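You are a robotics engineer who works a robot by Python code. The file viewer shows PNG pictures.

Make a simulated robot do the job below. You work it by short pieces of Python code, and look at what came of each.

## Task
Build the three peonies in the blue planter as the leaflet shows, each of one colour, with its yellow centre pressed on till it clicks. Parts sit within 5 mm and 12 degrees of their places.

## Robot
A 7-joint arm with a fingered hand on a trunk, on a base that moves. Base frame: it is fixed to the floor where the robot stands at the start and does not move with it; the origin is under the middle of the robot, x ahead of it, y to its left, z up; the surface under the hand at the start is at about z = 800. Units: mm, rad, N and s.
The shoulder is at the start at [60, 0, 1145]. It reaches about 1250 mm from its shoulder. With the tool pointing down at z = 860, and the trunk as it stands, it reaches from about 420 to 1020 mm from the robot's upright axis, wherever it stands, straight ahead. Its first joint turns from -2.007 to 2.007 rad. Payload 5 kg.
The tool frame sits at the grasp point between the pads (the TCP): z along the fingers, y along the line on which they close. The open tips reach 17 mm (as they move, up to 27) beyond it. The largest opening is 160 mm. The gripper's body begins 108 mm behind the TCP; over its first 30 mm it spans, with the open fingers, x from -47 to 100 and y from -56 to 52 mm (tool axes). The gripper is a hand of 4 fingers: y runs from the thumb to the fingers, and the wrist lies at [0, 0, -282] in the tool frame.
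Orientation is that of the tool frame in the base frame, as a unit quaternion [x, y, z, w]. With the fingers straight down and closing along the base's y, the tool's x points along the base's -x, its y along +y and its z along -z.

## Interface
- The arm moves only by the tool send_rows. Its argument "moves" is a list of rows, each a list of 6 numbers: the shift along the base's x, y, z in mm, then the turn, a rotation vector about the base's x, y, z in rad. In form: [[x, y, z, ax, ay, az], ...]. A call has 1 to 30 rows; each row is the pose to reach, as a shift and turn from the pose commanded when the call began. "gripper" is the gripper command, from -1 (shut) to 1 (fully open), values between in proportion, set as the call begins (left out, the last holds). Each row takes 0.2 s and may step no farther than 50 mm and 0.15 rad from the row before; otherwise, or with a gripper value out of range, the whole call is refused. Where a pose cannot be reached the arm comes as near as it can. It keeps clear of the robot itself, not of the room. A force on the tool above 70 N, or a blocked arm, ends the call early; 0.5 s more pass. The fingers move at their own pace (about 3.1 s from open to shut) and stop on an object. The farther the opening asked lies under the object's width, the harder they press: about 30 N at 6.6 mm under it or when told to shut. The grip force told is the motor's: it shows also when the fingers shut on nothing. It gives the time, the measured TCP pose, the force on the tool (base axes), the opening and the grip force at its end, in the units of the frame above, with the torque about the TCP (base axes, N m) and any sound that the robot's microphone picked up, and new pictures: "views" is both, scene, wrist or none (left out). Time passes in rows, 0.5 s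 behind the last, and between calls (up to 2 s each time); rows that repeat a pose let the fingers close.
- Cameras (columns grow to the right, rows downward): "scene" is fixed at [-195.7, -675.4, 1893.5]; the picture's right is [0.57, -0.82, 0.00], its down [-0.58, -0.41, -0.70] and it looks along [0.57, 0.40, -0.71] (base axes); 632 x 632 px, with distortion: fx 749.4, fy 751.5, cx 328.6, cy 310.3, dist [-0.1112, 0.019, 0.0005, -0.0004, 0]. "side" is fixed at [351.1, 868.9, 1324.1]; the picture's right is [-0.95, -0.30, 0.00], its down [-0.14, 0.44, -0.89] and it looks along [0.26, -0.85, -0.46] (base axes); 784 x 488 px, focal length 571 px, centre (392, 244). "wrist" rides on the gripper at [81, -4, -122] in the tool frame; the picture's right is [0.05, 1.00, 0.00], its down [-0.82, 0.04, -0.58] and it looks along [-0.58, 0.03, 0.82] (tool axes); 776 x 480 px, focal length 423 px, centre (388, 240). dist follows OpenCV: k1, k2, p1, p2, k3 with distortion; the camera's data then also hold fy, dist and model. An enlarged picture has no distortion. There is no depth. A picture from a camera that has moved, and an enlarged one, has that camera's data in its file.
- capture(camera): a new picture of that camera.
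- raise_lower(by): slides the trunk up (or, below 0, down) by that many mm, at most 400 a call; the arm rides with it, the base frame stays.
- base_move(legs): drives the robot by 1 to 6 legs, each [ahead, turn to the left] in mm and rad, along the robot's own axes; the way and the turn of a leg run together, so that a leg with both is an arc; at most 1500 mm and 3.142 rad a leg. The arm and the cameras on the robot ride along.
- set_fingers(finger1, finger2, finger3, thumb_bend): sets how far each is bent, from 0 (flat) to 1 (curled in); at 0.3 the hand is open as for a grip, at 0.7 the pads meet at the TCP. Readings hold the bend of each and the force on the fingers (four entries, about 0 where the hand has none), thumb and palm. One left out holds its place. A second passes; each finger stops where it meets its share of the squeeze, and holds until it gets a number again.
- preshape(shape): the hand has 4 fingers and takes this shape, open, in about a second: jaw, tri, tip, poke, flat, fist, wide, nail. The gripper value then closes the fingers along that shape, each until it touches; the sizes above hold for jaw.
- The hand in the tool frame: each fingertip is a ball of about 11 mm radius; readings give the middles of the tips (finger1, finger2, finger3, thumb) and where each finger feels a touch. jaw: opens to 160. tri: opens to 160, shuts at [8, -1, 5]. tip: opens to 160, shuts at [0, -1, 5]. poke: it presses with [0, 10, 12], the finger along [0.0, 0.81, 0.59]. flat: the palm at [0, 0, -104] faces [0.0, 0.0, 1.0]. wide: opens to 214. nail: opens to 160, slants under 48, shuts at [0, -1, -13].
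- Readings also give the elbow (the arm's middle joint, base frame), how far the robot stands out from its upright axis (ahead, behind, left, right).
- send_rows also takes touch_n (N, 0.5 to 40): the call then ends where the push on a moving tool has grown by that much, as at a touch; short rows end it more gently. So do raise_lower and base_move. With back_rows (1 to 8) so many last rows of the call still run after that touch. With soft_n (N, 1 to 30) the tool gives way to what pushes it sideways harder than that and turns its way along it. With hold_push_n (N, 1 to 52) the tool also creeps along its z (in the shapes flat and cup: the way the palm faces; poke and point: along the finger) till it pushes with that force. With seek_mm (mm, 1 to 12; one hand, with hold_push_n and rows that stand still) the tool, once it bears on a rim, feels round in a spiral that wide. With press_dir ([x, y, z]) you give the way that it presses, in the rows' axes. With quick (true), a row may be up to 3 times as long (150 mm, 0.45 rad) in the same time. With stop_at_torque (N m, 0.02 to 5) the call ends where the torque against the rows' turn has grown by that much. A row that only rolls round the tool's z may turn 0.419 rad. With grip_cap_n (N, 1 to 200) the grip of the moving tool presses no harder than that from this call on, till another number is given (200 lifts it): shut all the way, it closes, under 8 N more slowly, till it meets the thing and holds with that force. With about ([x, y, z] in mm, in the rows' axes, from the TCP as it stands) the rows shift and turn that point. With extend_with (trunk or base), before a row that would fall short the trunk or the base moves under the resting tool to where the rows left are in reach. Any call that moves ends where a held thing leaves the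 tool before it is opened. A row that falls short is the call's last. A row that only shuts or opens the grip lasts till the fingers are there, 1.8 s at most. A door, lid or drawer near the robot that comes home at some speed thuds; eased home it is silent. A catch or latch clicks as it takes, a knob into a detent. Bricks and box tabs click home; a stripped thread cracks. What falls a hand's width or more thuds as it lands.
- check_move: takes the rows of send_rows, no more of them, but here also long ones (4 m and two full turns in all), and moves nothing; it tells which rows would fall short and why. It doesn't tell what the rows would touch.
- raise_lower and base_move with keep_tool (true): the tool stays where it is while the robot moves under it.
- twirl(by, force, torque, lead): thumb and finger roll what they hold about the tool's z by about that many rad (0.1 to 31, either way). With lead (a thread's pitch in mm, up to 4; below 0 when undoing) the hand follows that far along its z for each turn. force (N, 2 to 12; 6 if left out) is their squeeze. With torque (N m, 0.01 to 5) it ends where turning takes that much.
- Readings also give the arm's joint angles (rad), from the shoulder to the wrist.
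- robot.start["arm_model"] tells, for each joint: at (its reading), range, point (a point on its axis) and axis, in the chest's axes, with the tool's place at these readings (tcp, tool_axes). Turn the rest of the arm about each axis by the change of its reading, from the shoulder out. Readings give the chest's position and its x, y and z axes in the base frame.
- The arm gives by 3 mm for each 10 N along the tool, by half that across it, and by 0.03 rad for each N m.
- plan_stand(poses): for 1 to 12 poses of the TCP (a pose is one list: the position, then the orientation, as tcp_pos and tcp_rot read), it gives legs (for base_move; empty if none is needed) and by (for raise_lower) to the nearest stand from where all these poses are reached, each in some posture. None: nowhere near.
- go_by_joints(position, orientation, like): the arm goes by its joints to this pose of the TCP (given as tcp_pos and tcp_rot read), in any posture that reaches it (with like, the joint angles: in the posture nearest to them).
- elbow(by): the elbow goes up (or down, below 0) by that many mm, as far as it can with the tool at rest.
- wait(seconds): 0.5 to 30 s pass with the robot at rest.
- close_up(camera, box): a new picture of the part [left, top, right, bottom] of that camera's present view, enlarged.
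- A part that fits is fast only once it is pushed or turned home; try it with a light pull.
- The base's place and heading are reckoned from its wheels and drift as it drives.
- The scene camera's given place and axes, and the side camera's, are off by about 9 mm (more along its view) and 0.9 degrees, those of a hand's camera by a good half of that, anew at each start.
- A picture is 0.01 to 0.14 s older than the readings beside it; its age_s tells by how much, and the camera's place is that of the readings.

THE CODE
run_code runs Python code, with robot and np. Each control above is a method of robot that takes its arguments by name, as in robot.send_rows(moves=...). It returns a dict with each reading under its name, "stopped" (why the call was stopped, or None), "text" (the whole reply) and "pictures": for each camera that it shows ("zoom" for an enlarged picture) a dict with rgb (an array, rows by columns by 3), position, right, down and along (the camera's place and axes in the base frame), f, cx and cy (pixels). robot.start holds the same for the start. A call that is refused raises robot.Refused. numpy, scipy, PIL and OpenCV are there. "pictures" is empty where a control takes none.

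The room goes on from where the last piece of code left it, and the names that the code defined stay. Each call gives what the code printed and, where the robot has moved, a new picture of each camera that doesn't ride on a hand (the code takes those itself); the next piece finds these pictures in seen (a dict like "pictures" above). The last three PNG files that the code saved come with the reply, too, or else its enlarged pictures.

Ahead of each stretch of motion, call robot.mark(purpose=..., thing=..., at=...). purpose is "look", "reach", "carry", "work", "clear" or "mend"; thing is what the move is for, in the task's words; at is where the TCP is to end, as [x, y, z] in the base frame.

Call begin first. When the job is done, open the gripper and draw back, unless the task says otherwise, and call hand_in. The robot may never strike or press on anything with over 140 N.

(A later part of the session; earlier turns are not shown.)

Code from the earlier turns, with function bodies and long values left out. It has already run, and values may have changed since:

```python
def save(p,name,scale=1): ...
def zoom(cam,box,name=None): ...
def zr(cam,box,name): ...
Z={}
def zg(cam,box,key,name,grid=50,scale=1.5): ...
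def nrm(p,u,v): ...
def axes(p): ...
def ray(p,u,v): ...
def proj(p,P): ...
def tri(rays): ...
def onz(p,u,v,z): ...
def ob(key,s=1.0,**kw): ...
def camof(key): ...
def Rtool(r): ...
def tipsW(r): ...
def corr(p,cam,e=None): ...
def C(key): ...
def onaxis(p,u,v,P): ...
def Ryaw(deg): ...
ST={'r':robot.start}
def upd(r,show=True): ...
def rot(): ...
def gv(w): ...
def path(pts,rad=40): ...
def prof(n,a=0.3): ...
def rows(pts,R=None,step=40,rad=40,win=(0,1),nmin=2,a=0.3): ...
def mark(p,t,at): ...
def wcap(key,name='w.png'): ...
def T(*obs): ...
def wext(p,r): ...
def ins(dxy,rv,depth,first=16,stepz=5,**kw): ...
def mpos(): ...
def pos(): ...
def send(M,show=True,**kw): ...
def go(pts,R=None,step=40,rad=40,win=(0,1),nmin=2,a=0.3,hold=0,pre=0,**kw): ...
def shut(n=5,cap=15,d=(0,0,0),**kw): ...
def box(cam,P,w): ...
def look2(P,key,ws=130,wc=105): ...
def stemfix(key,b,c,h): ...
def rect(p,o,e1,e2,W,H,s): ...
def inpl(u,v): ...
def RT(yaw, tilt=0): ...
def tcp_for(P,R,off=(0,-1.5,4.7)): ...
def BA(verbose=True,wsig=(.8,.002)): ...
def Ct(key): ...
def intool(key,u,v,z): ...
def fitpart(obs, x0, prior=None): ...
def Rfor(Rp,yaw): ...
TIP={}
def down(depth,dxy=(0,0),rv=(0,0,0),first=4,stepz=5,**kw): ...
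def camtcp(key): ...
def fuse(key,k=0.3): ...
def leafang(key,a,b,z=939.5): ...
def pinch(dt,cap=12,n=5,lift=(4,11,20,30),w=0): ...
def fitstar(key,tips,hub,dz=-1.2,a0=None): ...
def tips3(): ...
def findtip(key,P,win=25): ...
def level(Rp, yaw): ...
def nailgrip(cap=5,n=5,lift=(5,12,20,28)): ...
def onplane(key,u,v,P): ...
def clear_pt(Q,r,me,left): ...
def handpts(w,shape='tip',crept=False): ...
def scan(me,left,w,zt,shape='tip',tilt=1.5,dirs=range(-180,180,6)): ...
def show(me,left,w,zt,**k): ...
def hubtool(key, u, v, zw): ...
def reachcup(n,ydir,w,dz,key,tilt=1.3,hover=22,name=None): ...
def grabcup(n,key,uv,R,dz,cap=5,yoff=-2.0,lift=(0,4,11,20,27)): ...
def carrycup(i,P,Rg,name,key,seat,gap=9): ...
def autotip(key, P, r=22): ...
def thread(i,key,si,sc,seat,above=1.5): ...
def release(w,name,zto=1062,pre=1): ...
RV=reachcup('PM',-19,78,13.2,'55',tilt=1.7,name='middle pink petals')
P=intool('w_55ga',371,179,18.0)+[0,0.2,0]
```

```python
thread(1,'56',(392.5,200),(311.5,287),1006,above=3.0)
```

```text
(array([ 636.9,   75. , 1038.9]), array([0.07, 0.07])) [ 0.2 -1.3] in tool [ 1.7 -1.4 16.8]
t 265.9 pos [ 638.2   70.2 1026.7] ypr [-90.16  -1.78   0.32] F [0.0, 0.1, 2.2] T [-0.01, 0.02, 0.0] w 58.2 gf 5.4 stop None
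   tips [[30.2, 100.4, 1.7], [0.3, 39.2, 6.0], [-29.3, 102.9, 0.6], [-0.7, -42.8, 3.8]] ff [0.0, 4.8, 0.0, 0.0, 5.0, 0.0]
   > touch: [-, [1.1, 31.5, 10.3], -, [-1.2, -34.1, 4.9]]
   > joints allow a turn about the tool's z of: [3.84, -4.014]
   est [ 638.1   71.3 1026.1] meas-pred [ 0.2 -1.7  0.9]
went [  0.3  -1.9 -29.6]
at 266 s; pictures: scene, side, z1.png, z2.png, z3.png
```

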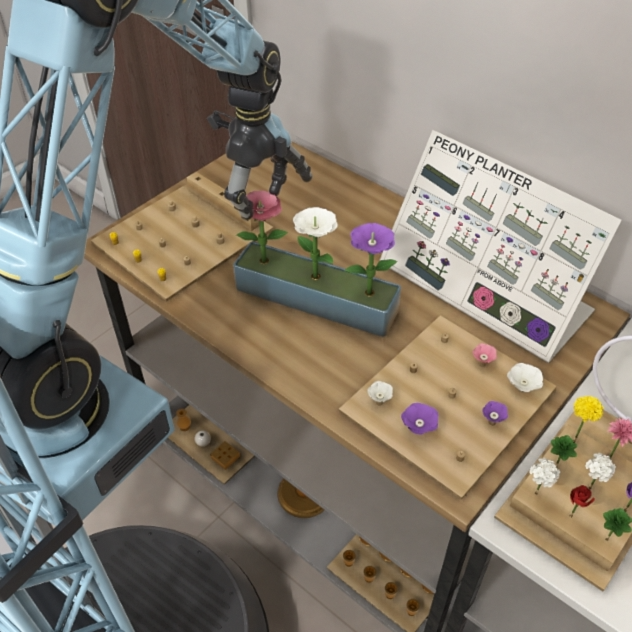

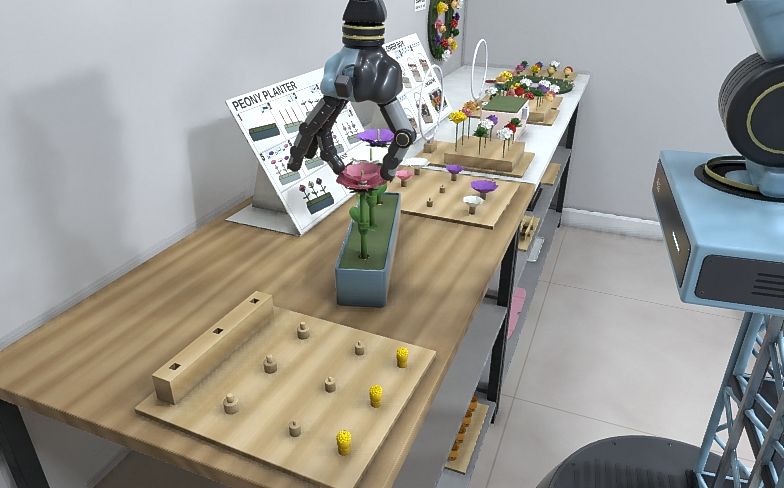

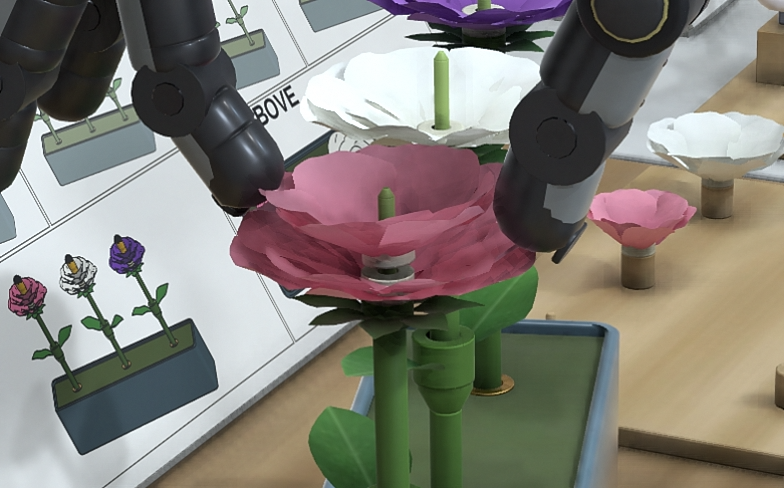

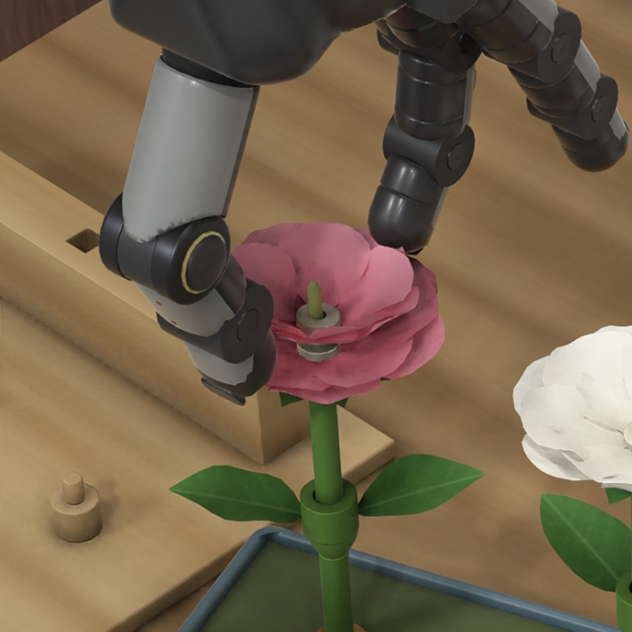

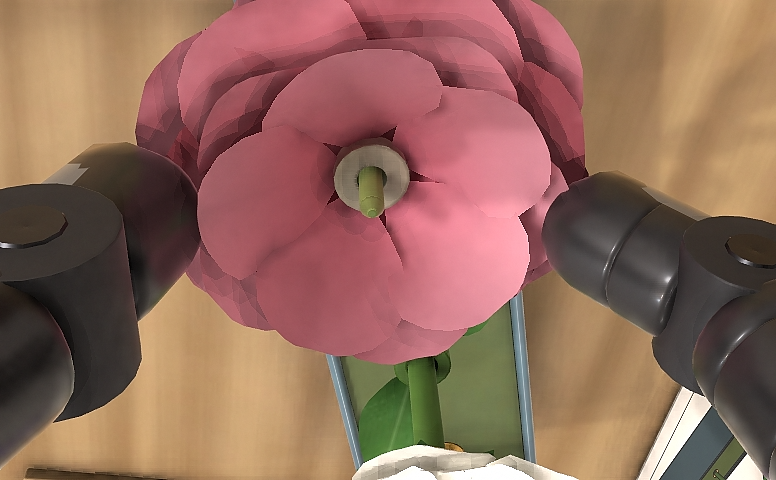

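```python
def release2(w,name,zto=1066,n=3):
    p=pos(); mark('clear',name,[p[0],p[1],zto])
    M=rows([[p[0],p[1],zto]],step=25)
    send([[0,0,1.2]]*n+[m for m in M if m[2]>1.2],w=w,show=False)
release2(78,'middle pink petals')
RV=reachcup('VM',-19,78,12.8,'57',tilt=2.3,name='middle purple petals')
look2(TIP[2]+[0,0,-15],'57',ws=150,wc=150)
zg('wrist',[200,80,580,315],'w_57a','z3.png',scale=1)
```

```text
t 272.2 pos [ 503.  -377.1  870.7] ypr [-108.98   -1.93   -0.73] F [0.8, 0.0, 0.2] T [-0.02, -0.05, 0.04] w 77.1 gf 0.0 stop None
   tips [[29.5, 123.3, -14.7], [0.5, 49.0, 5.5], [-30.2, 125.1, -15.4], [0.0, -51.1, 4.0]] ff [0.1, 0.1, 0.0, 0.0, 0.0, 0.0]
   > joints allow a turn about the tool's z of: [4.363, -3.665]
   est [ 502.9 -376.5  870.5] meas-pred [ 0.3 -1.4  0.5]
   fused [ 503.  -376.7  870.5] cam [ 503.3 -377.1  870.4]
[360.03304279 187.67340247]
at 272 s; pictures: scene, side, z1.png, z2.png, z3.png
```

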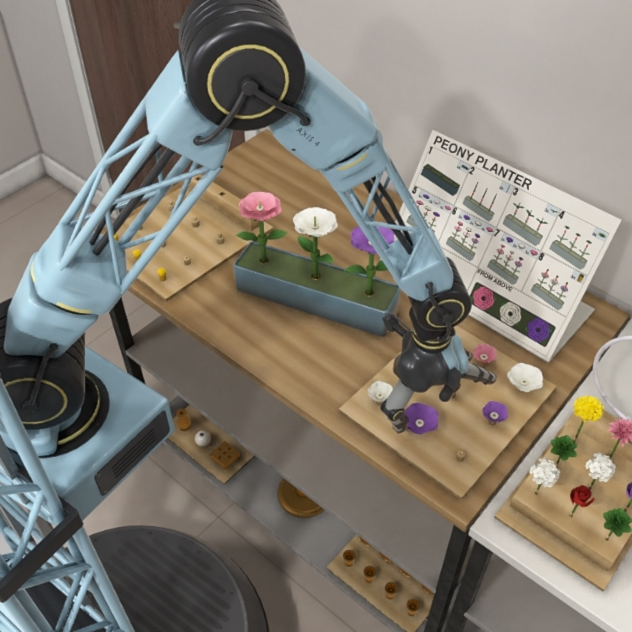

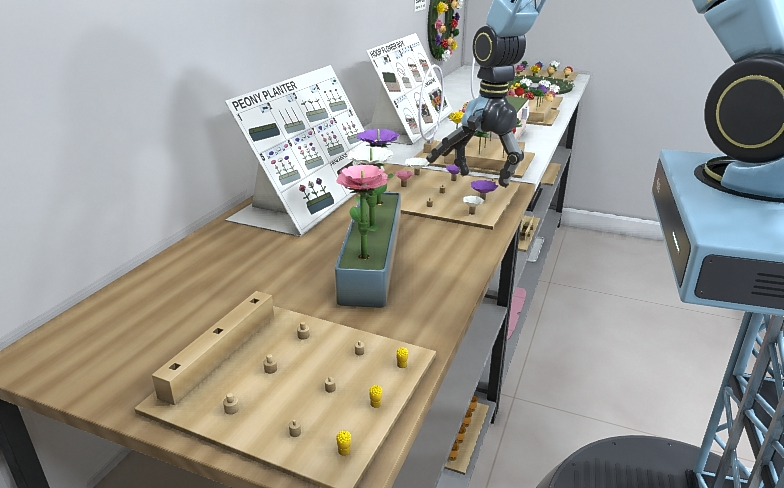

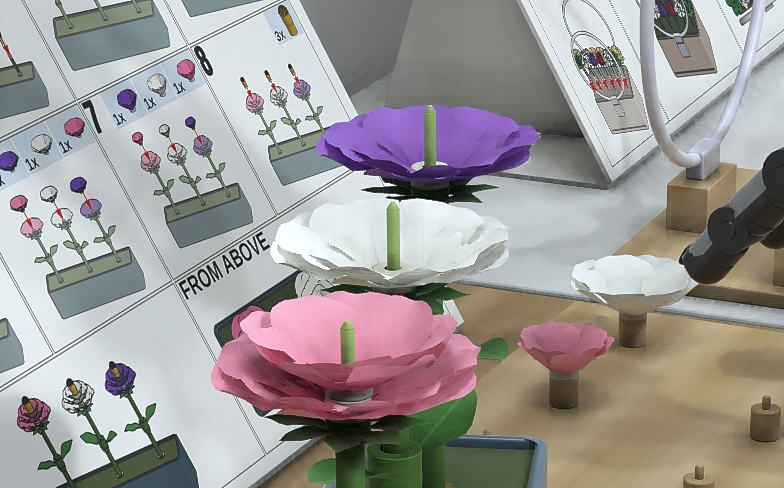

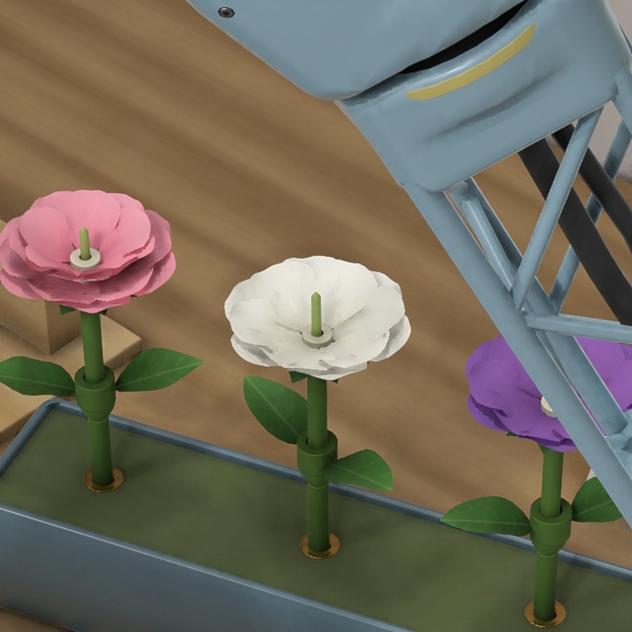

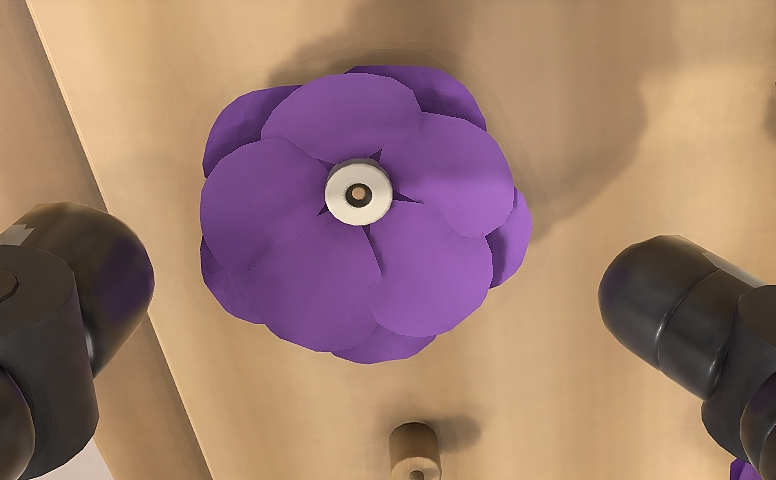

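```python
ob('w_57a',VM=(358.5,194.5))
print(T(('si_57',347.5,320),('sc_57',83.5,227)),onaxis(C('sc_57'),86,257,TIP[1]))
zh=grabcup('VM','57',(358.5,194.5),RV,12.8,yoff=-1.2)
def autohub(key):
    # pale hub's dark hole, in an enlarged hand picture
    im=Z[key]['rgb'].astype(float); sub=im[130:260,300:440]; mx=sub.max(2); mn=sub.min(2)
    m=((mx-mn)<0.22*mx)&(mx>0.6*np.percentile(mx[(mx-mn)<0.22*mx],90))
    return m
```

```text
(array([ 637. ,   73.8, 1022.5]), array([0.03, 0.03])) (array([ 637.03001605,   73.77897044, 1005.36829471]), np.float64(0.4532701719563368))
[ 0.  -4.3 39.9] [ 500.3 -375.8  830.5]
t 275.5 pos [ 501.2 -375.1  874. ] ypr [-108.98   -1.9    -0.89] F [0.3, 0.1, -0.2] T [0.03, 0.0, 0.01] w 59.2 gf 5.0 stop None
   tips [[29.9, 101.2, 2.7], [-0.1, 39.9, 6.0], [-29.8, 99.4, 2.7], [-1.0, -42.7, 3.8]] ff [0.0, 4.5, 0.1, 0.0, 4.6, 0.1]
   > touch: [-, [1.1, 31.1, 8.1], -, [-2.3, -31.9, 3.1]]
   > joints allow a turn about the tool's z of: [4.363, -3.665]
   est [ 501.  -375.7  874.9] meas-pred [ 0.3  0.9 -1.3]
hub depth in tool 17.8443310895899
at 276 s; pictures: scene, side, z3.png
```

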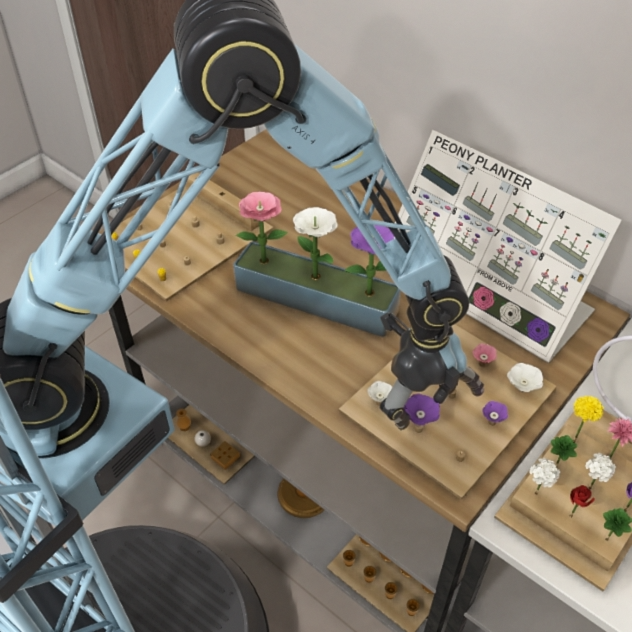

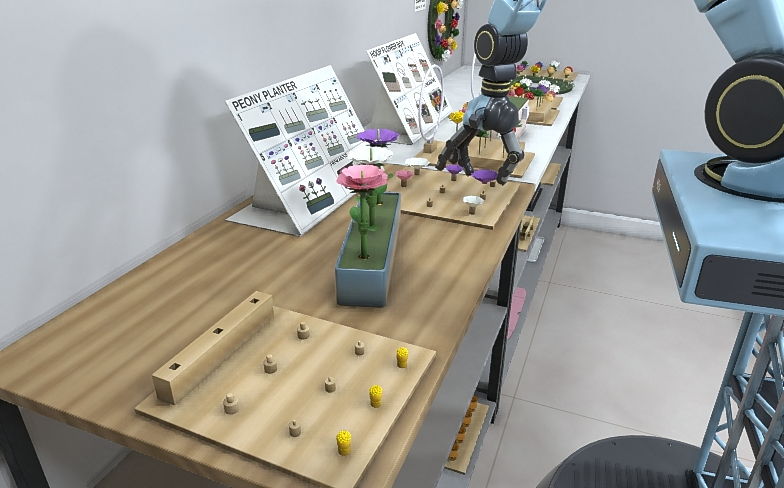

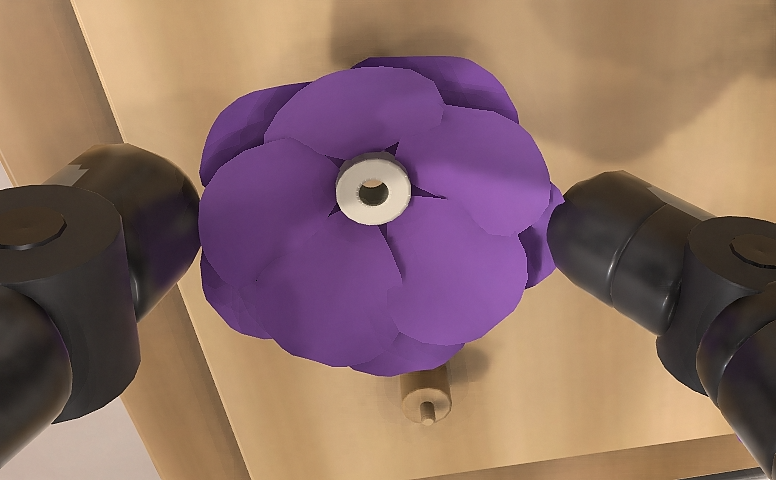

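```python
P=intool('w_57ga',373.5,191.5,17.0)+[0,0.2,0]; print(P)
TIP[3]=T(('si_57',430,104.5),('sc_50',317.5,267))[0]; print(TIP[3])
carrycup(3,P,RT(-90.3,2.5),'middle purple petals','58',1006)
```

```text
[-0.30142878 -0.89057221 17.        ]
[ 683.8 -150.1 1022.6]
t 279.9 pos [ 683.6 -150.  1055.6] ypr [-90.48  -2.84   0.39] F [0.7, -0.4, 0.4] T [0.0, -0.01, 0.0] w 59.2 gf 5.0 stop None
   tips [[30.4, 99.7, 2.0], [-0.1, 39.9, 6.0], [-29.8, 99.4, 2.7], [0.1, -42.1, 4.0]] ff [0.1, 4.1, 0.0, 0.0, 4.3, 0.0]
   > touch: [-, [0.9, 31.5, 8.4], -, [-1.5, -31.9, 3.5]]
   > joints allow a turn about the tool's z of: [4.189, -3.665]
   est [ 683.7 -149.9 1055.6] meas-pred [-0.3 -0.2 -0. ]
tip [393.64347856 258.15163553] [311.30889771 332.94852219]
hub aim [393.32974024 208.38998291] [313.87931305 291.78725955]
at 280 s; pictures: scene, side, z1.png, z2.png, z3.png
```

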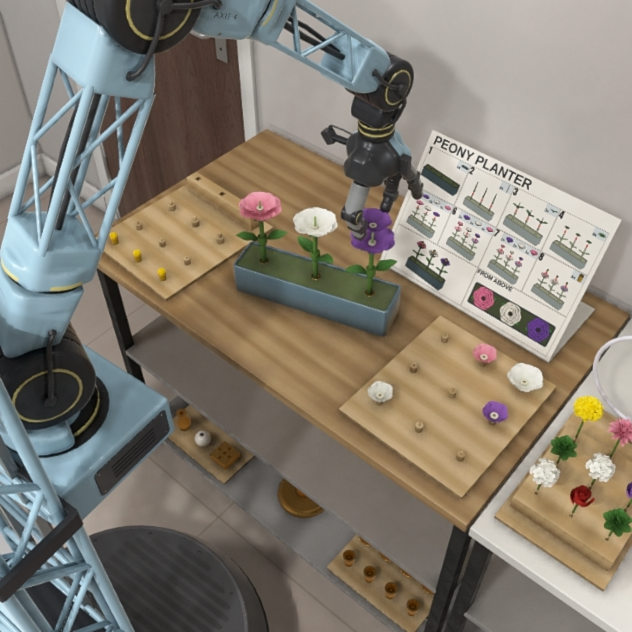

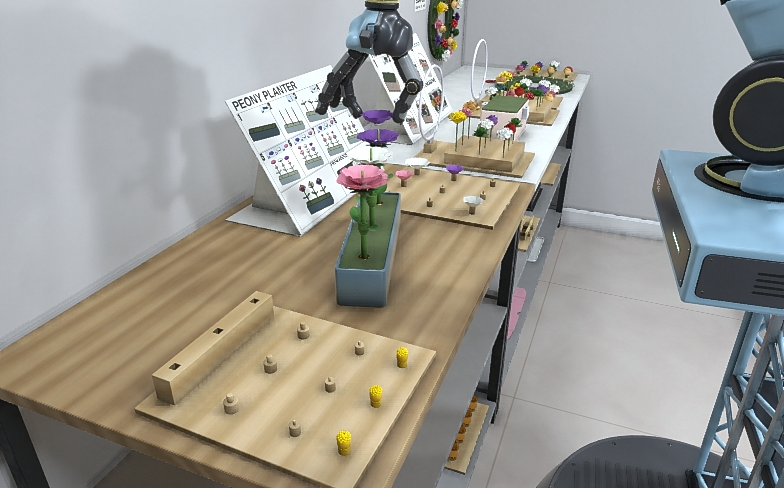

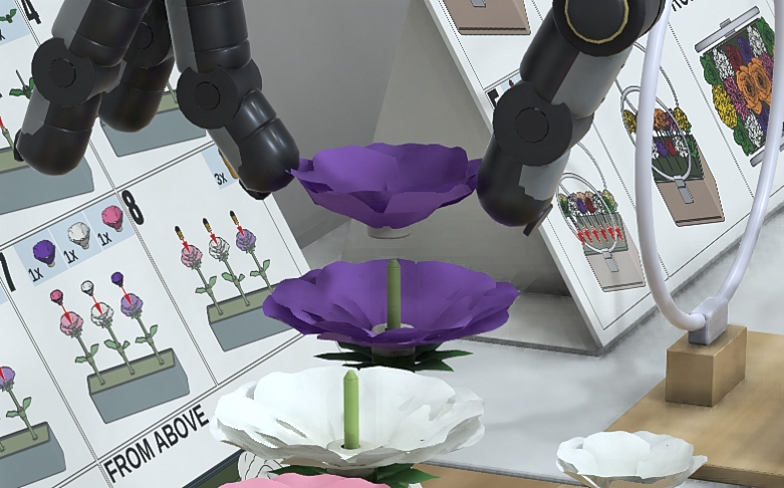

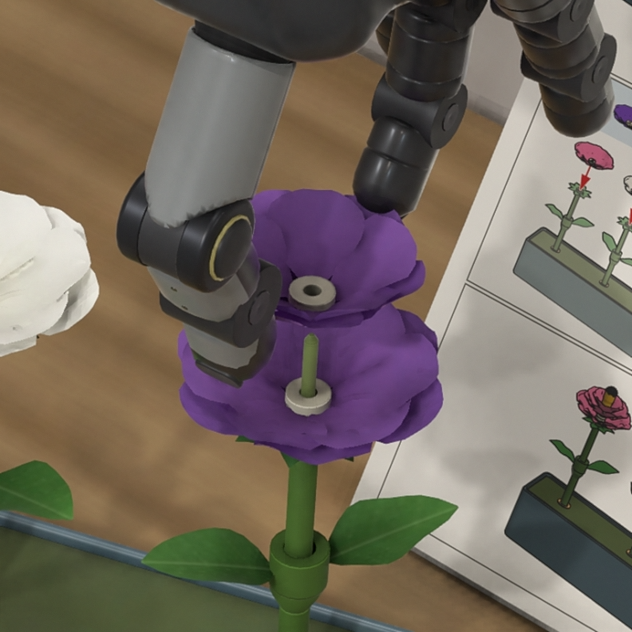

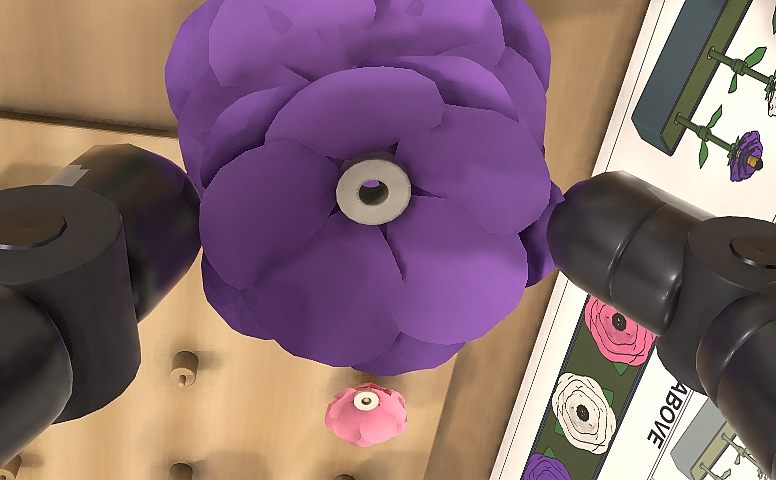

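```python
thread(3,'58',(389.7,211.5),(312,290),1006,above=4.2)
```

```text
(array([ 684.7, -148.9, 1037.9]), array([0.11, 0.11])) [-0.9 -1.2] in tool [ 0.9  0.1 17.7]
t 281.8 pos [ 682.9 -150.  1027.8] ypr [-90.48  -3.     0.39] F [-0.2, -0.4, 0.0] T [-0.03, -0.03, 0.02] w 59.2 gf 5.0 stop None
   tips [[30.4, 99.7, 2.0], [-0.1, 39.9, 6.0], [-29.8, 99.4, 2.7], [0.1, -42.1, 4.0]] ff [0.1, 4.1, 0.0, 0.1, 4.2, 0.0]
   > touch: [-, [1.2, 32.3, 8.6], -, [-0.9, -32.1, 2.7]]
   > joints allow a turn about the tool's z of: [4.189, -3.665]
   est [ 682.9 -150.7 1027.9] meas-pred [ 0.1  1.1 -0.1]
went [ -0.9  -0.8 -27.7]
at 282 s; pictures: scene, side, z1.png, z2.png, z3.png
```

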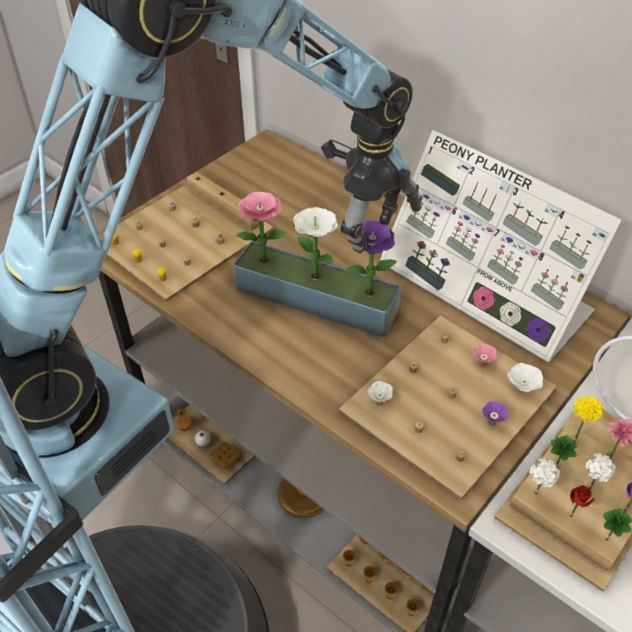

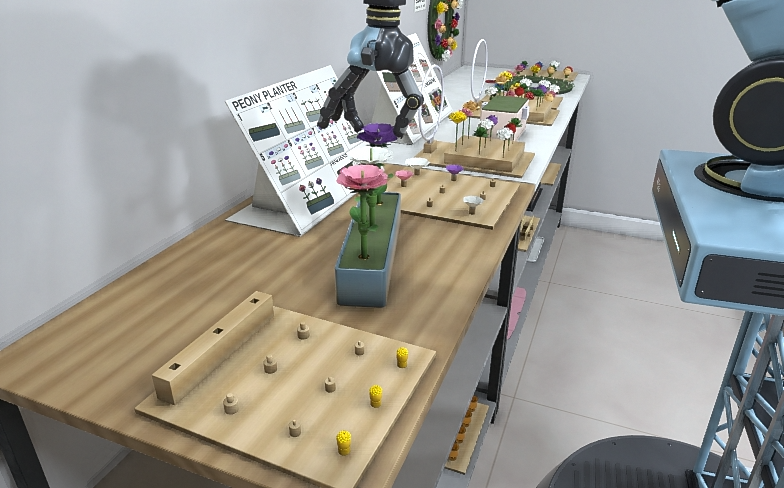

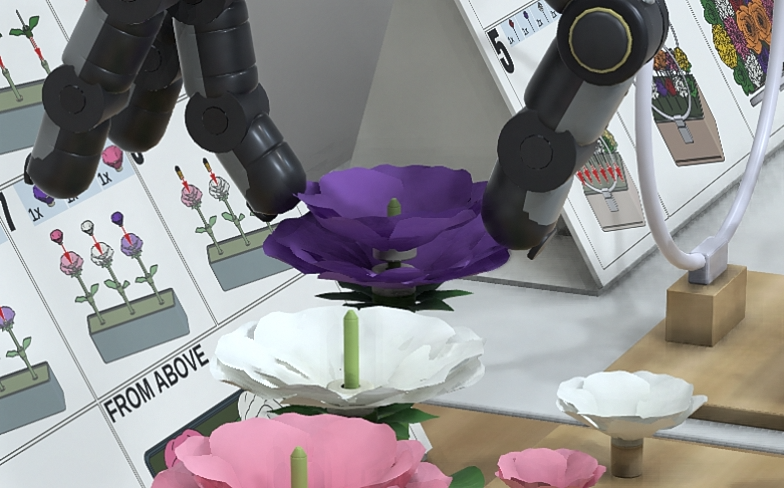

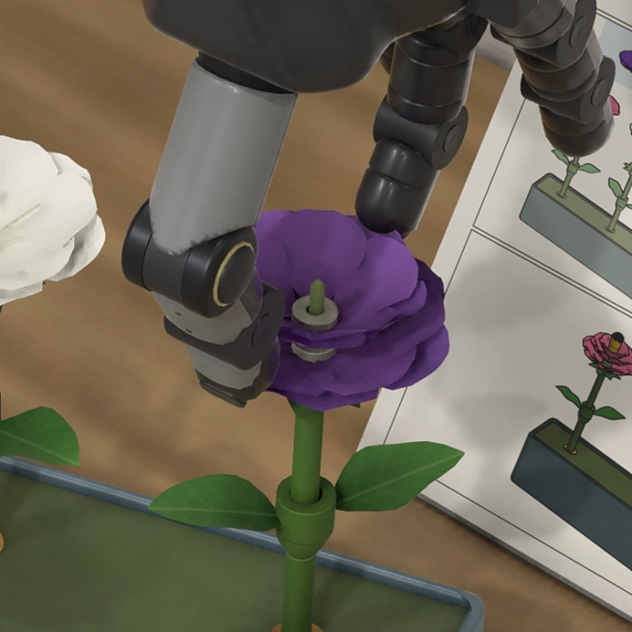

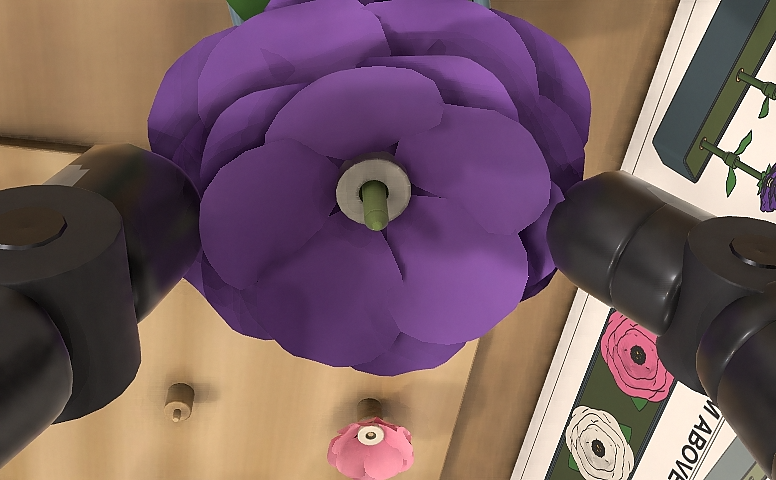

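```python
release(78,'middle purple petals',zto=1066)
RV=reachcup('WM',49,78,12.8,'59',tilt=2.3,name='middle white petals')
look2(TIP[2]+[10,-50,-15],'59',ws=150,wc=130)
zg('wrist',[200,80,580,315],'w_59a','z3.png',scale=1)
```

```text
t 287.8 pos [ 691.5 -485.9  871.8] ypr [-40.98  -1.34   1.95] F [0.0, -0.5, -0.4] T [0.02, -0.03, 0.0] w 77.5 gf 0.0 stop None
   tips [[29.7, 122.2, -11.6], [0.7, 49.3, 6.5], [-29.7, 125.1, -15.3], [0.5, -51.3, 4.3]] ff [0.0, 0.1, 0.0, 0.0, 0.0, 0.1]
   > joints allow a turn about the tool's z of: [5.061, -2.094]
   est [ 691.1 -485.9  871.2] meas-pred [ 1.  -0.1  1.6]
   fused [ 691.4 -485.6  871.3] cam [ 692.1 -485.2  871.6]
[358.01398965 190.87766934]
at 288 s; pictures: scene, side, z1.png, z2.png, z3.png
```

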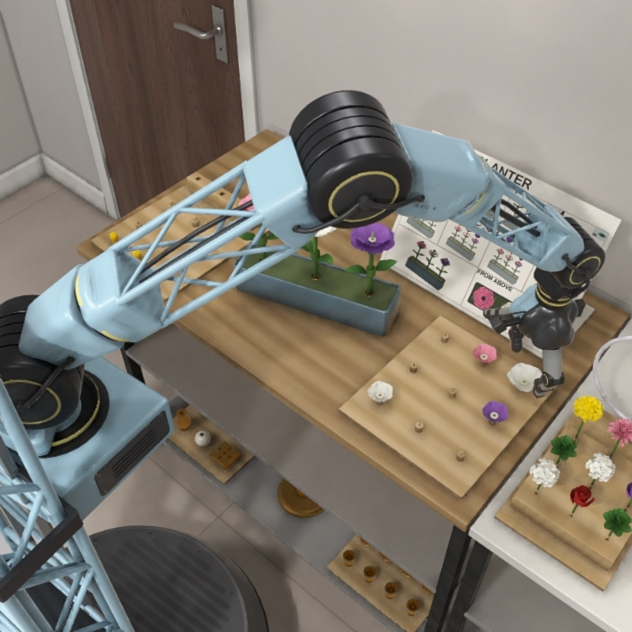

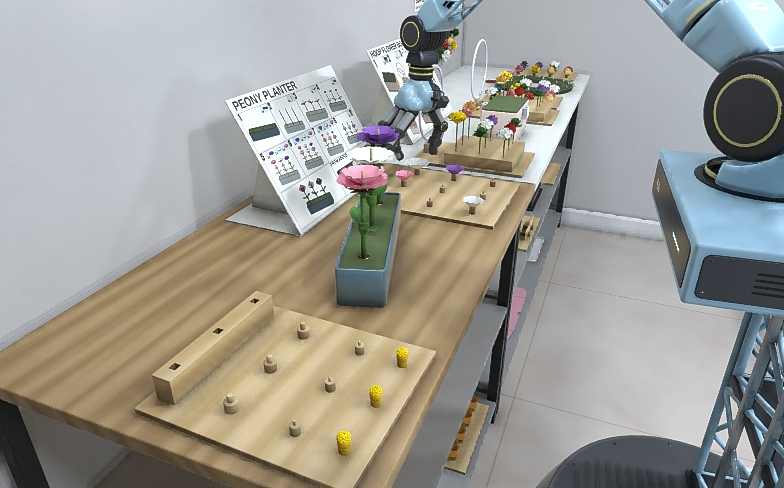

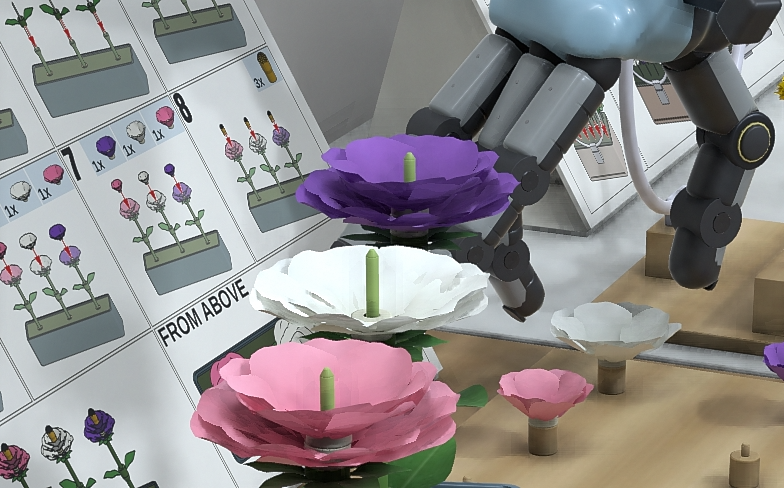

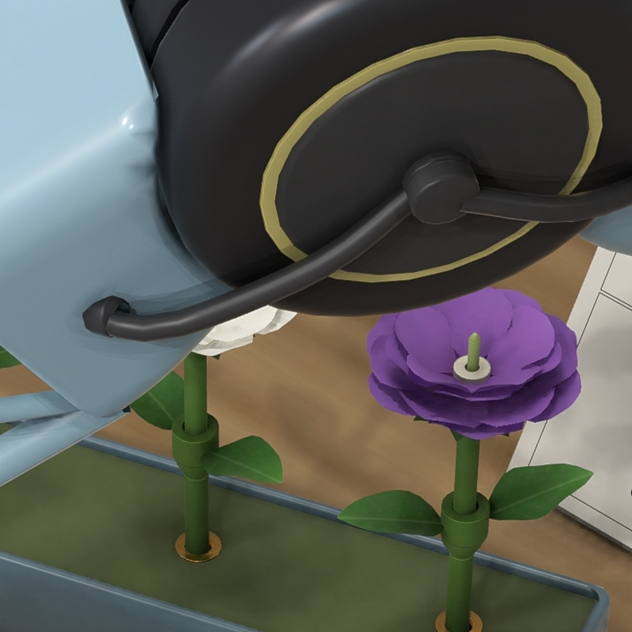

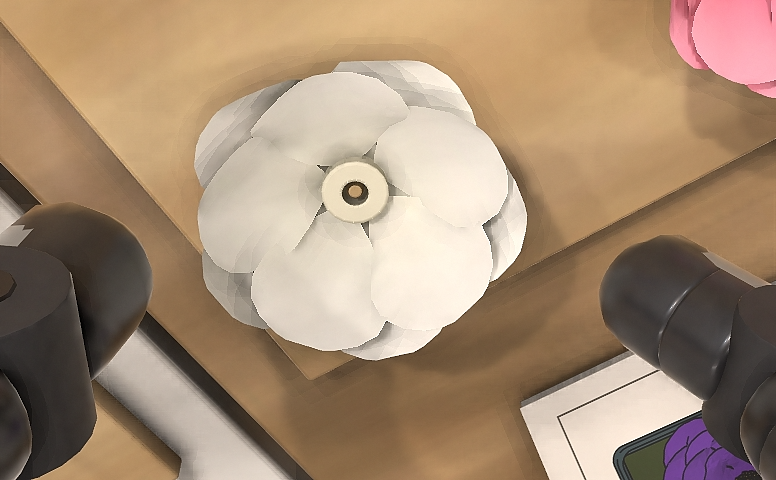

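```python
ob('w_59a',WM=(355,192.5))
TIP[3]=T(('si_59',409.5,152),('sc_59',474.5,333))[0]; TIP[2]=T(('si_59',372.5,249),('sc_57',316,292))[0]; print(TIP,onaxis(C('sc_59'),471.5,367,TIP[3]))
zh=grabcup('WM','59',(355,192.5),RV,12.8,yoff=-1.2,lift=(2,8,17,27))
```

```text
{1: array([ 637.1,   73.7, 1022. ]), 2: array([ 660.3,  -38.1, 1022.4]), 3: array([ 683.6, -150. , 1022.5])} (array([ 683.44849392, -149.74297089, 1005.74753879]), np.float64(0.37507429870022424))
[ 0.  -5.  40.7] [ 689.  -488.   830.5]
t 290.6 pos [ 688.5 -487.5  873.2] ypr [-41.09  -1.34   1.95] F [-0.6, -0.6, 0.3] T [0.05, -0.01, -0.01] w 60.1 gf 5.2 stop None
   tips [[29.8, 101.4, 0.8], [-0.1, 40.1, 5.8], [-29.8, 101.7, 1.4], [0.1, -43.3, 3.1]] ff [0.0, 4.2, 0.1, 0.0, 4.2, 0.0]
   > touch: [-, [-1.2, 32.5, 5.9], -, [1.7, -32.0, 2.7]]
   > joints allow a turn about the tool's z of: [5.061, -2.094]
   est [ 688.8 -487.7  874.1] meas-pred [-0.5  0.3 -1.4]
hub depth in tool 17.182027856010905
at 291 s; pictures: scene, side, z3.png
```

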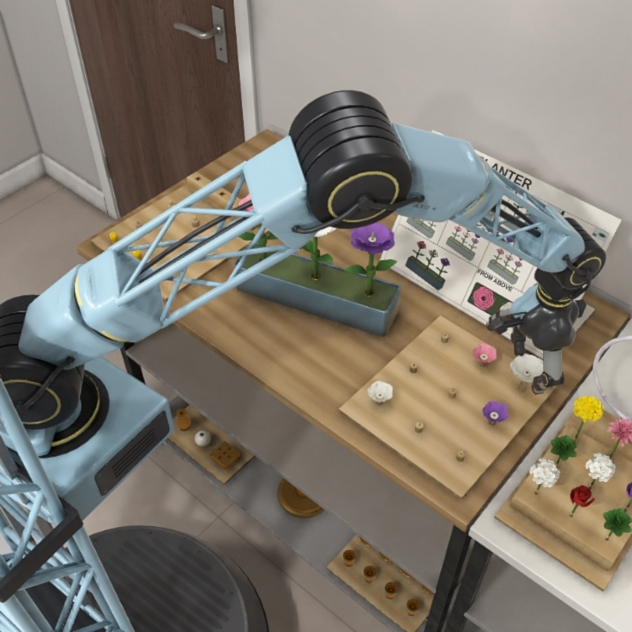

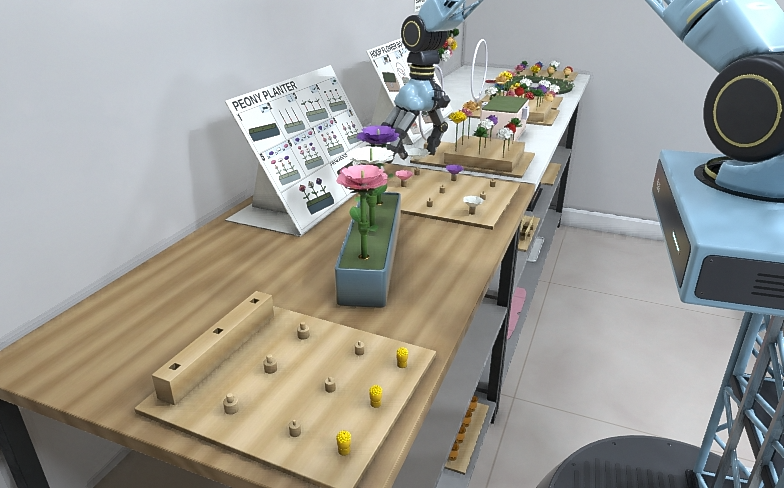

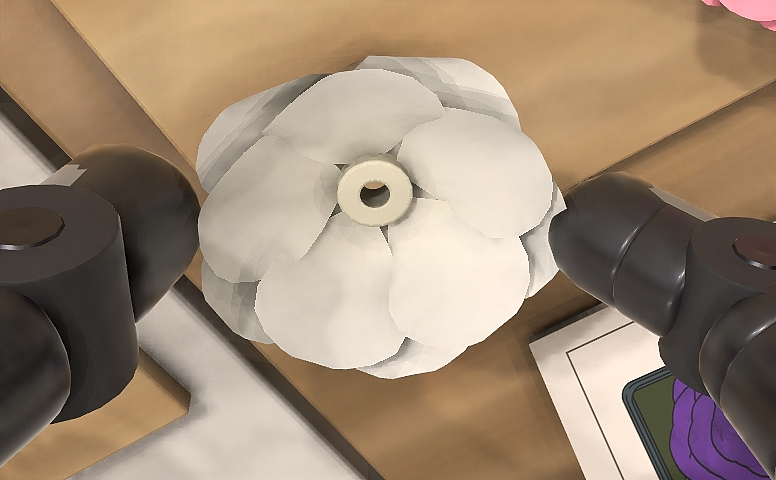

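```python
P=intool('w_59ga',374.5,194,17.2)+[0.5,0.5,0]; print(P)
carrycup(2,P,RT(-94.3,2.5),'middle white petals','60',1006)
```

```text
[-0.43819481 -0.3777711  17.2       ]
t 296.5 pos [ 659.5  -37.3 1054.3] ypr [-94.15  -2.49  -0.66] F [0.5, -0.1, 0.0] T [0.0, -0.01, 0.01] w 59.8 gf 4.6 stop None
   tips [[30.2, 99.6, 1.3], [-0.1, 40.1, 5.8], [-30.0, 101.1, 2.0], [0.1, -43.3, 3.1]] ff [0.1, 4.1, 0.1, 0.0, 4.0, 0.1]
   > touch: [-, [-0.8, 32.4, 5.8], -, [1.6, -31.9, 3.3]]
   > joints allow a turn about the tool's z of: [4.014, -4.014]
   est [ 659.7  -37.4 1054.8] meas-pred [-0.5  0.3 -1.3]
tip [393.45262659 261.67558579] [318.65372898 331.98146271]
hub aim [392.78891323 207.63307523] [318.21879848 290.93557493]
at 296 s; pictures: scene, side, z1.png, z2.png, z3.png
```

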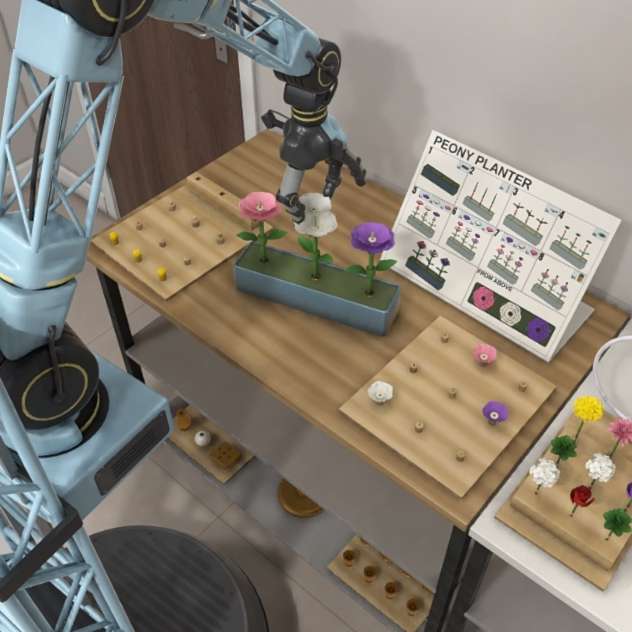

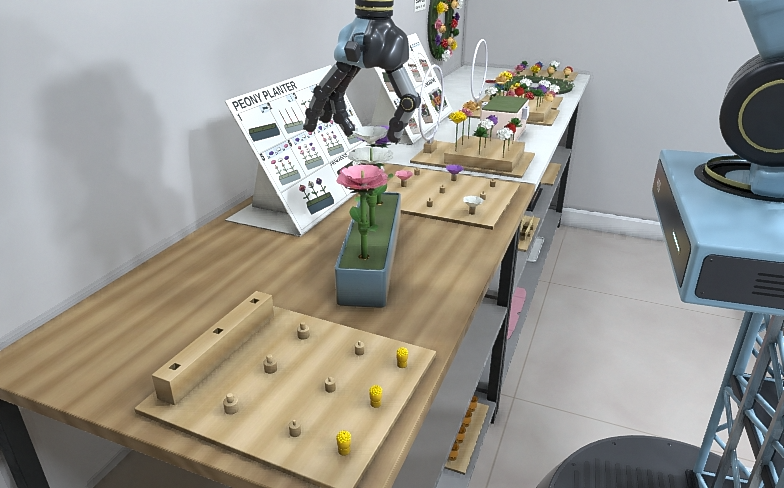

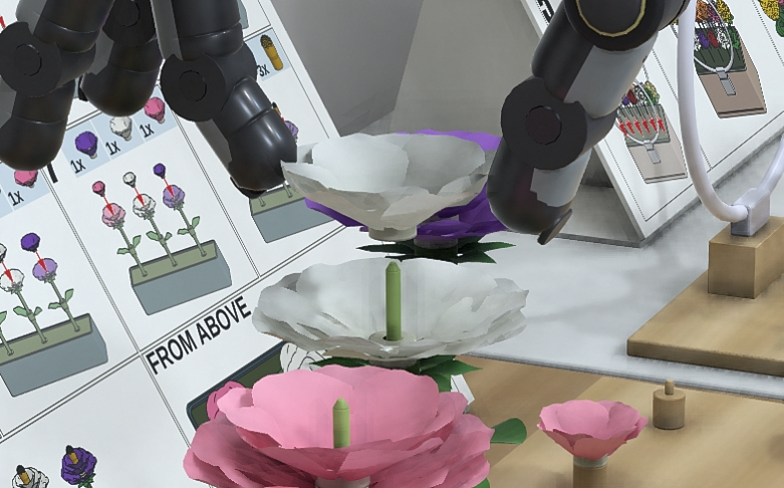

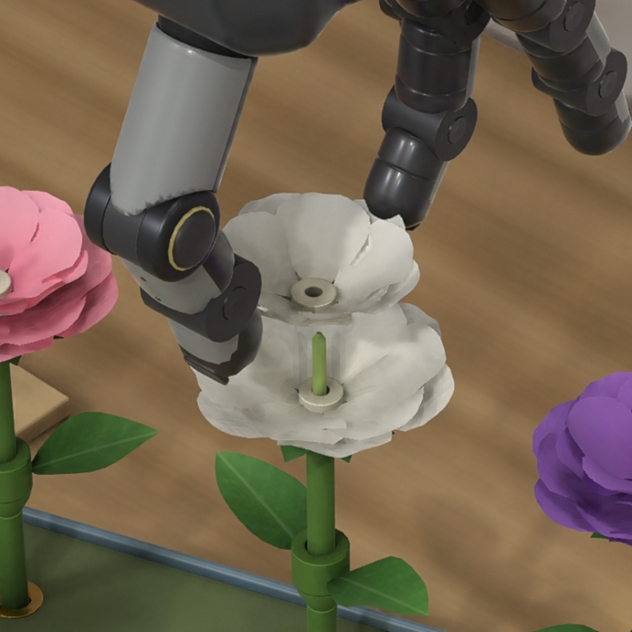

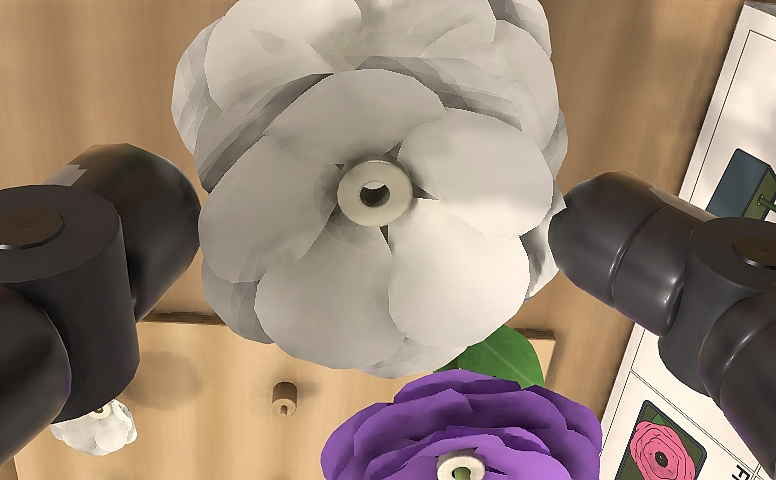

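```python
thread(2,'60',(392.5,211.5),(313.5,291.5),1006,above=4.2)
```

```text
(array([ 659.9,  -36.6, 1037.7]), array([0.01, 0.01])) [ 0.4 -1.5] in tool [ 1.  -0.6 17.1]
t 298.6 pos [ 659.8  -39.2 1028.8] ypr [-93.99  -2.57  -0.74] F [0.6, 0.2, 0.0] T [0.0, 0.03, 0.01] w 59.8 gf 4.9 stop None
   tips [[30.2, 99.6, 1.3], [-0.1, 40.1, 5.8], [-30.0, 101.1, 2.0], [0.1, -43.3, 3.1]] ff [0.0, 4.0, 0.1, 0.0, 4.1, 0.0]
   > touch: [-, [-1.0, 32.6, 6.1], -, [1.8, -32.7, 2.9]]
   > joints allow a turn about the tool's z of: [3.84, -4.014]
   est [ 660.   -39.  1027.8] meas-pred [-0.3 -0.3  1.5]
went [  0.3  -1.6 -27. ]
at 299 s; pictures: scene, side, z1.png, z2.png, z3.png
```

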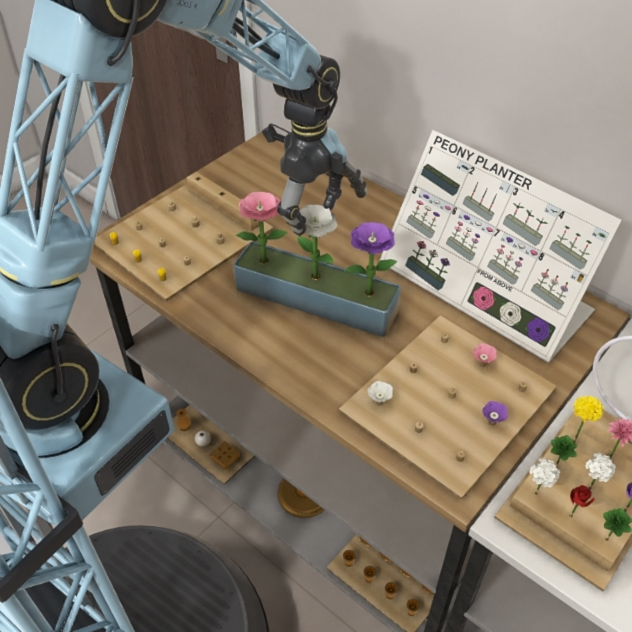

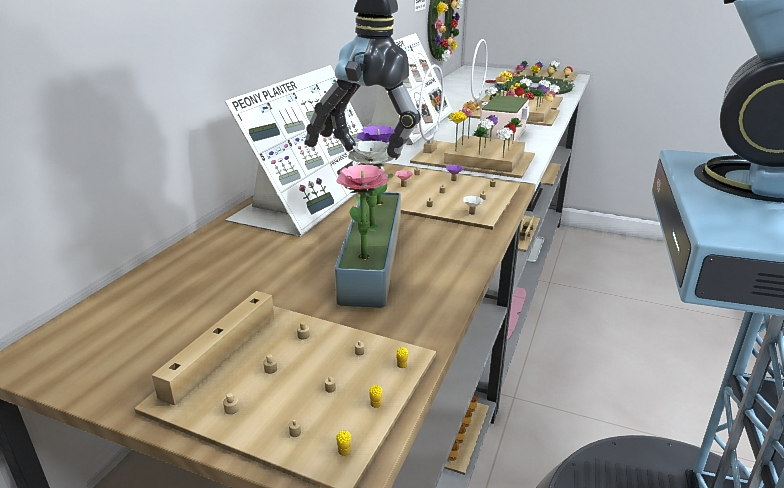

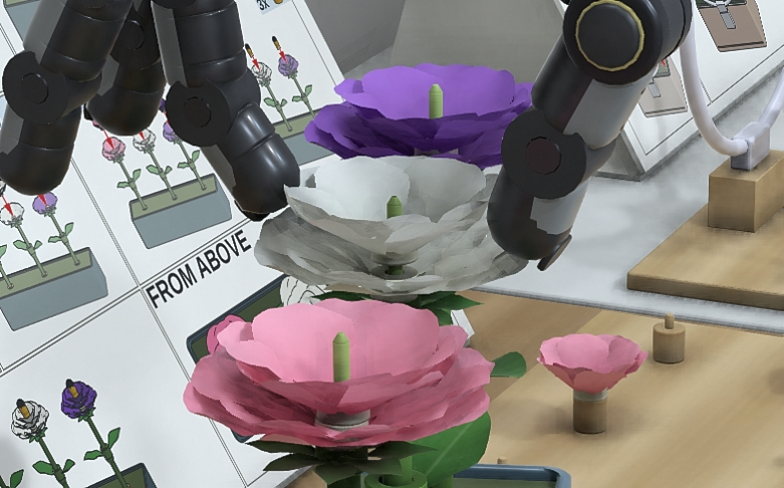

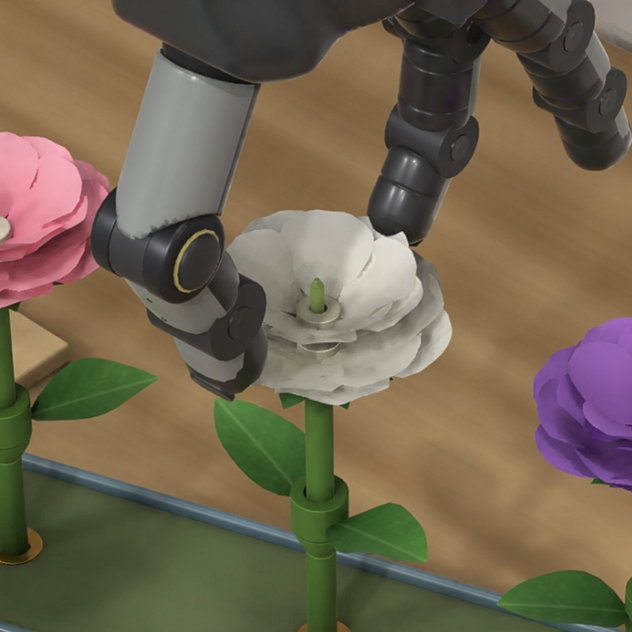

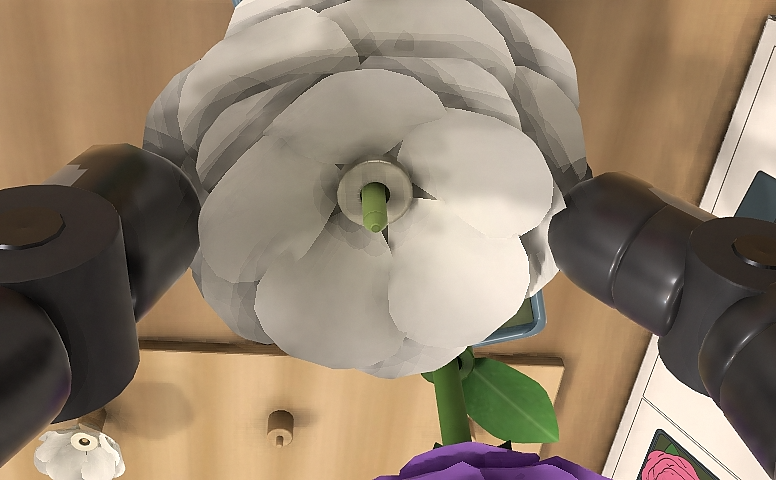

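```python
import inspect
print(pos(), ST['r'].keys())
```

```text
[ 659.98488503  -39.02711451 1027.83802047] dict_keys(['stopped', 'text', 'clock', 'tcp_pos', 'tcp_rot', 'contact_force', 'wrist_torque', 'gripper_width', 'gripper_force', 'shape', 'bend', 'finger forces', 'fingertips', 'touch', 'joint angles', 'elbow', "joints allow a turn about the tool's z of", 'trunk travel left (down, up)', 'robot x, y, heading', 'stands out', 'chest position', 'chest axes', 'pictures'])
at 299 s; pictures: none, as the robot has not moved
```

```python
release(78,'middle white petals',zto=1066)
look2(TIP[2]+[0,0,-15],'61')
zg('scene',box('scene',[600,-390,820],190),'sc_61t','z3.png',scale=1)
print(pos())
```

```text
[ 660.06017527  -38.59762443 1065.79001331]
at 301 s; pictures: scene, side, z1.png, z2.png, z3.png
```

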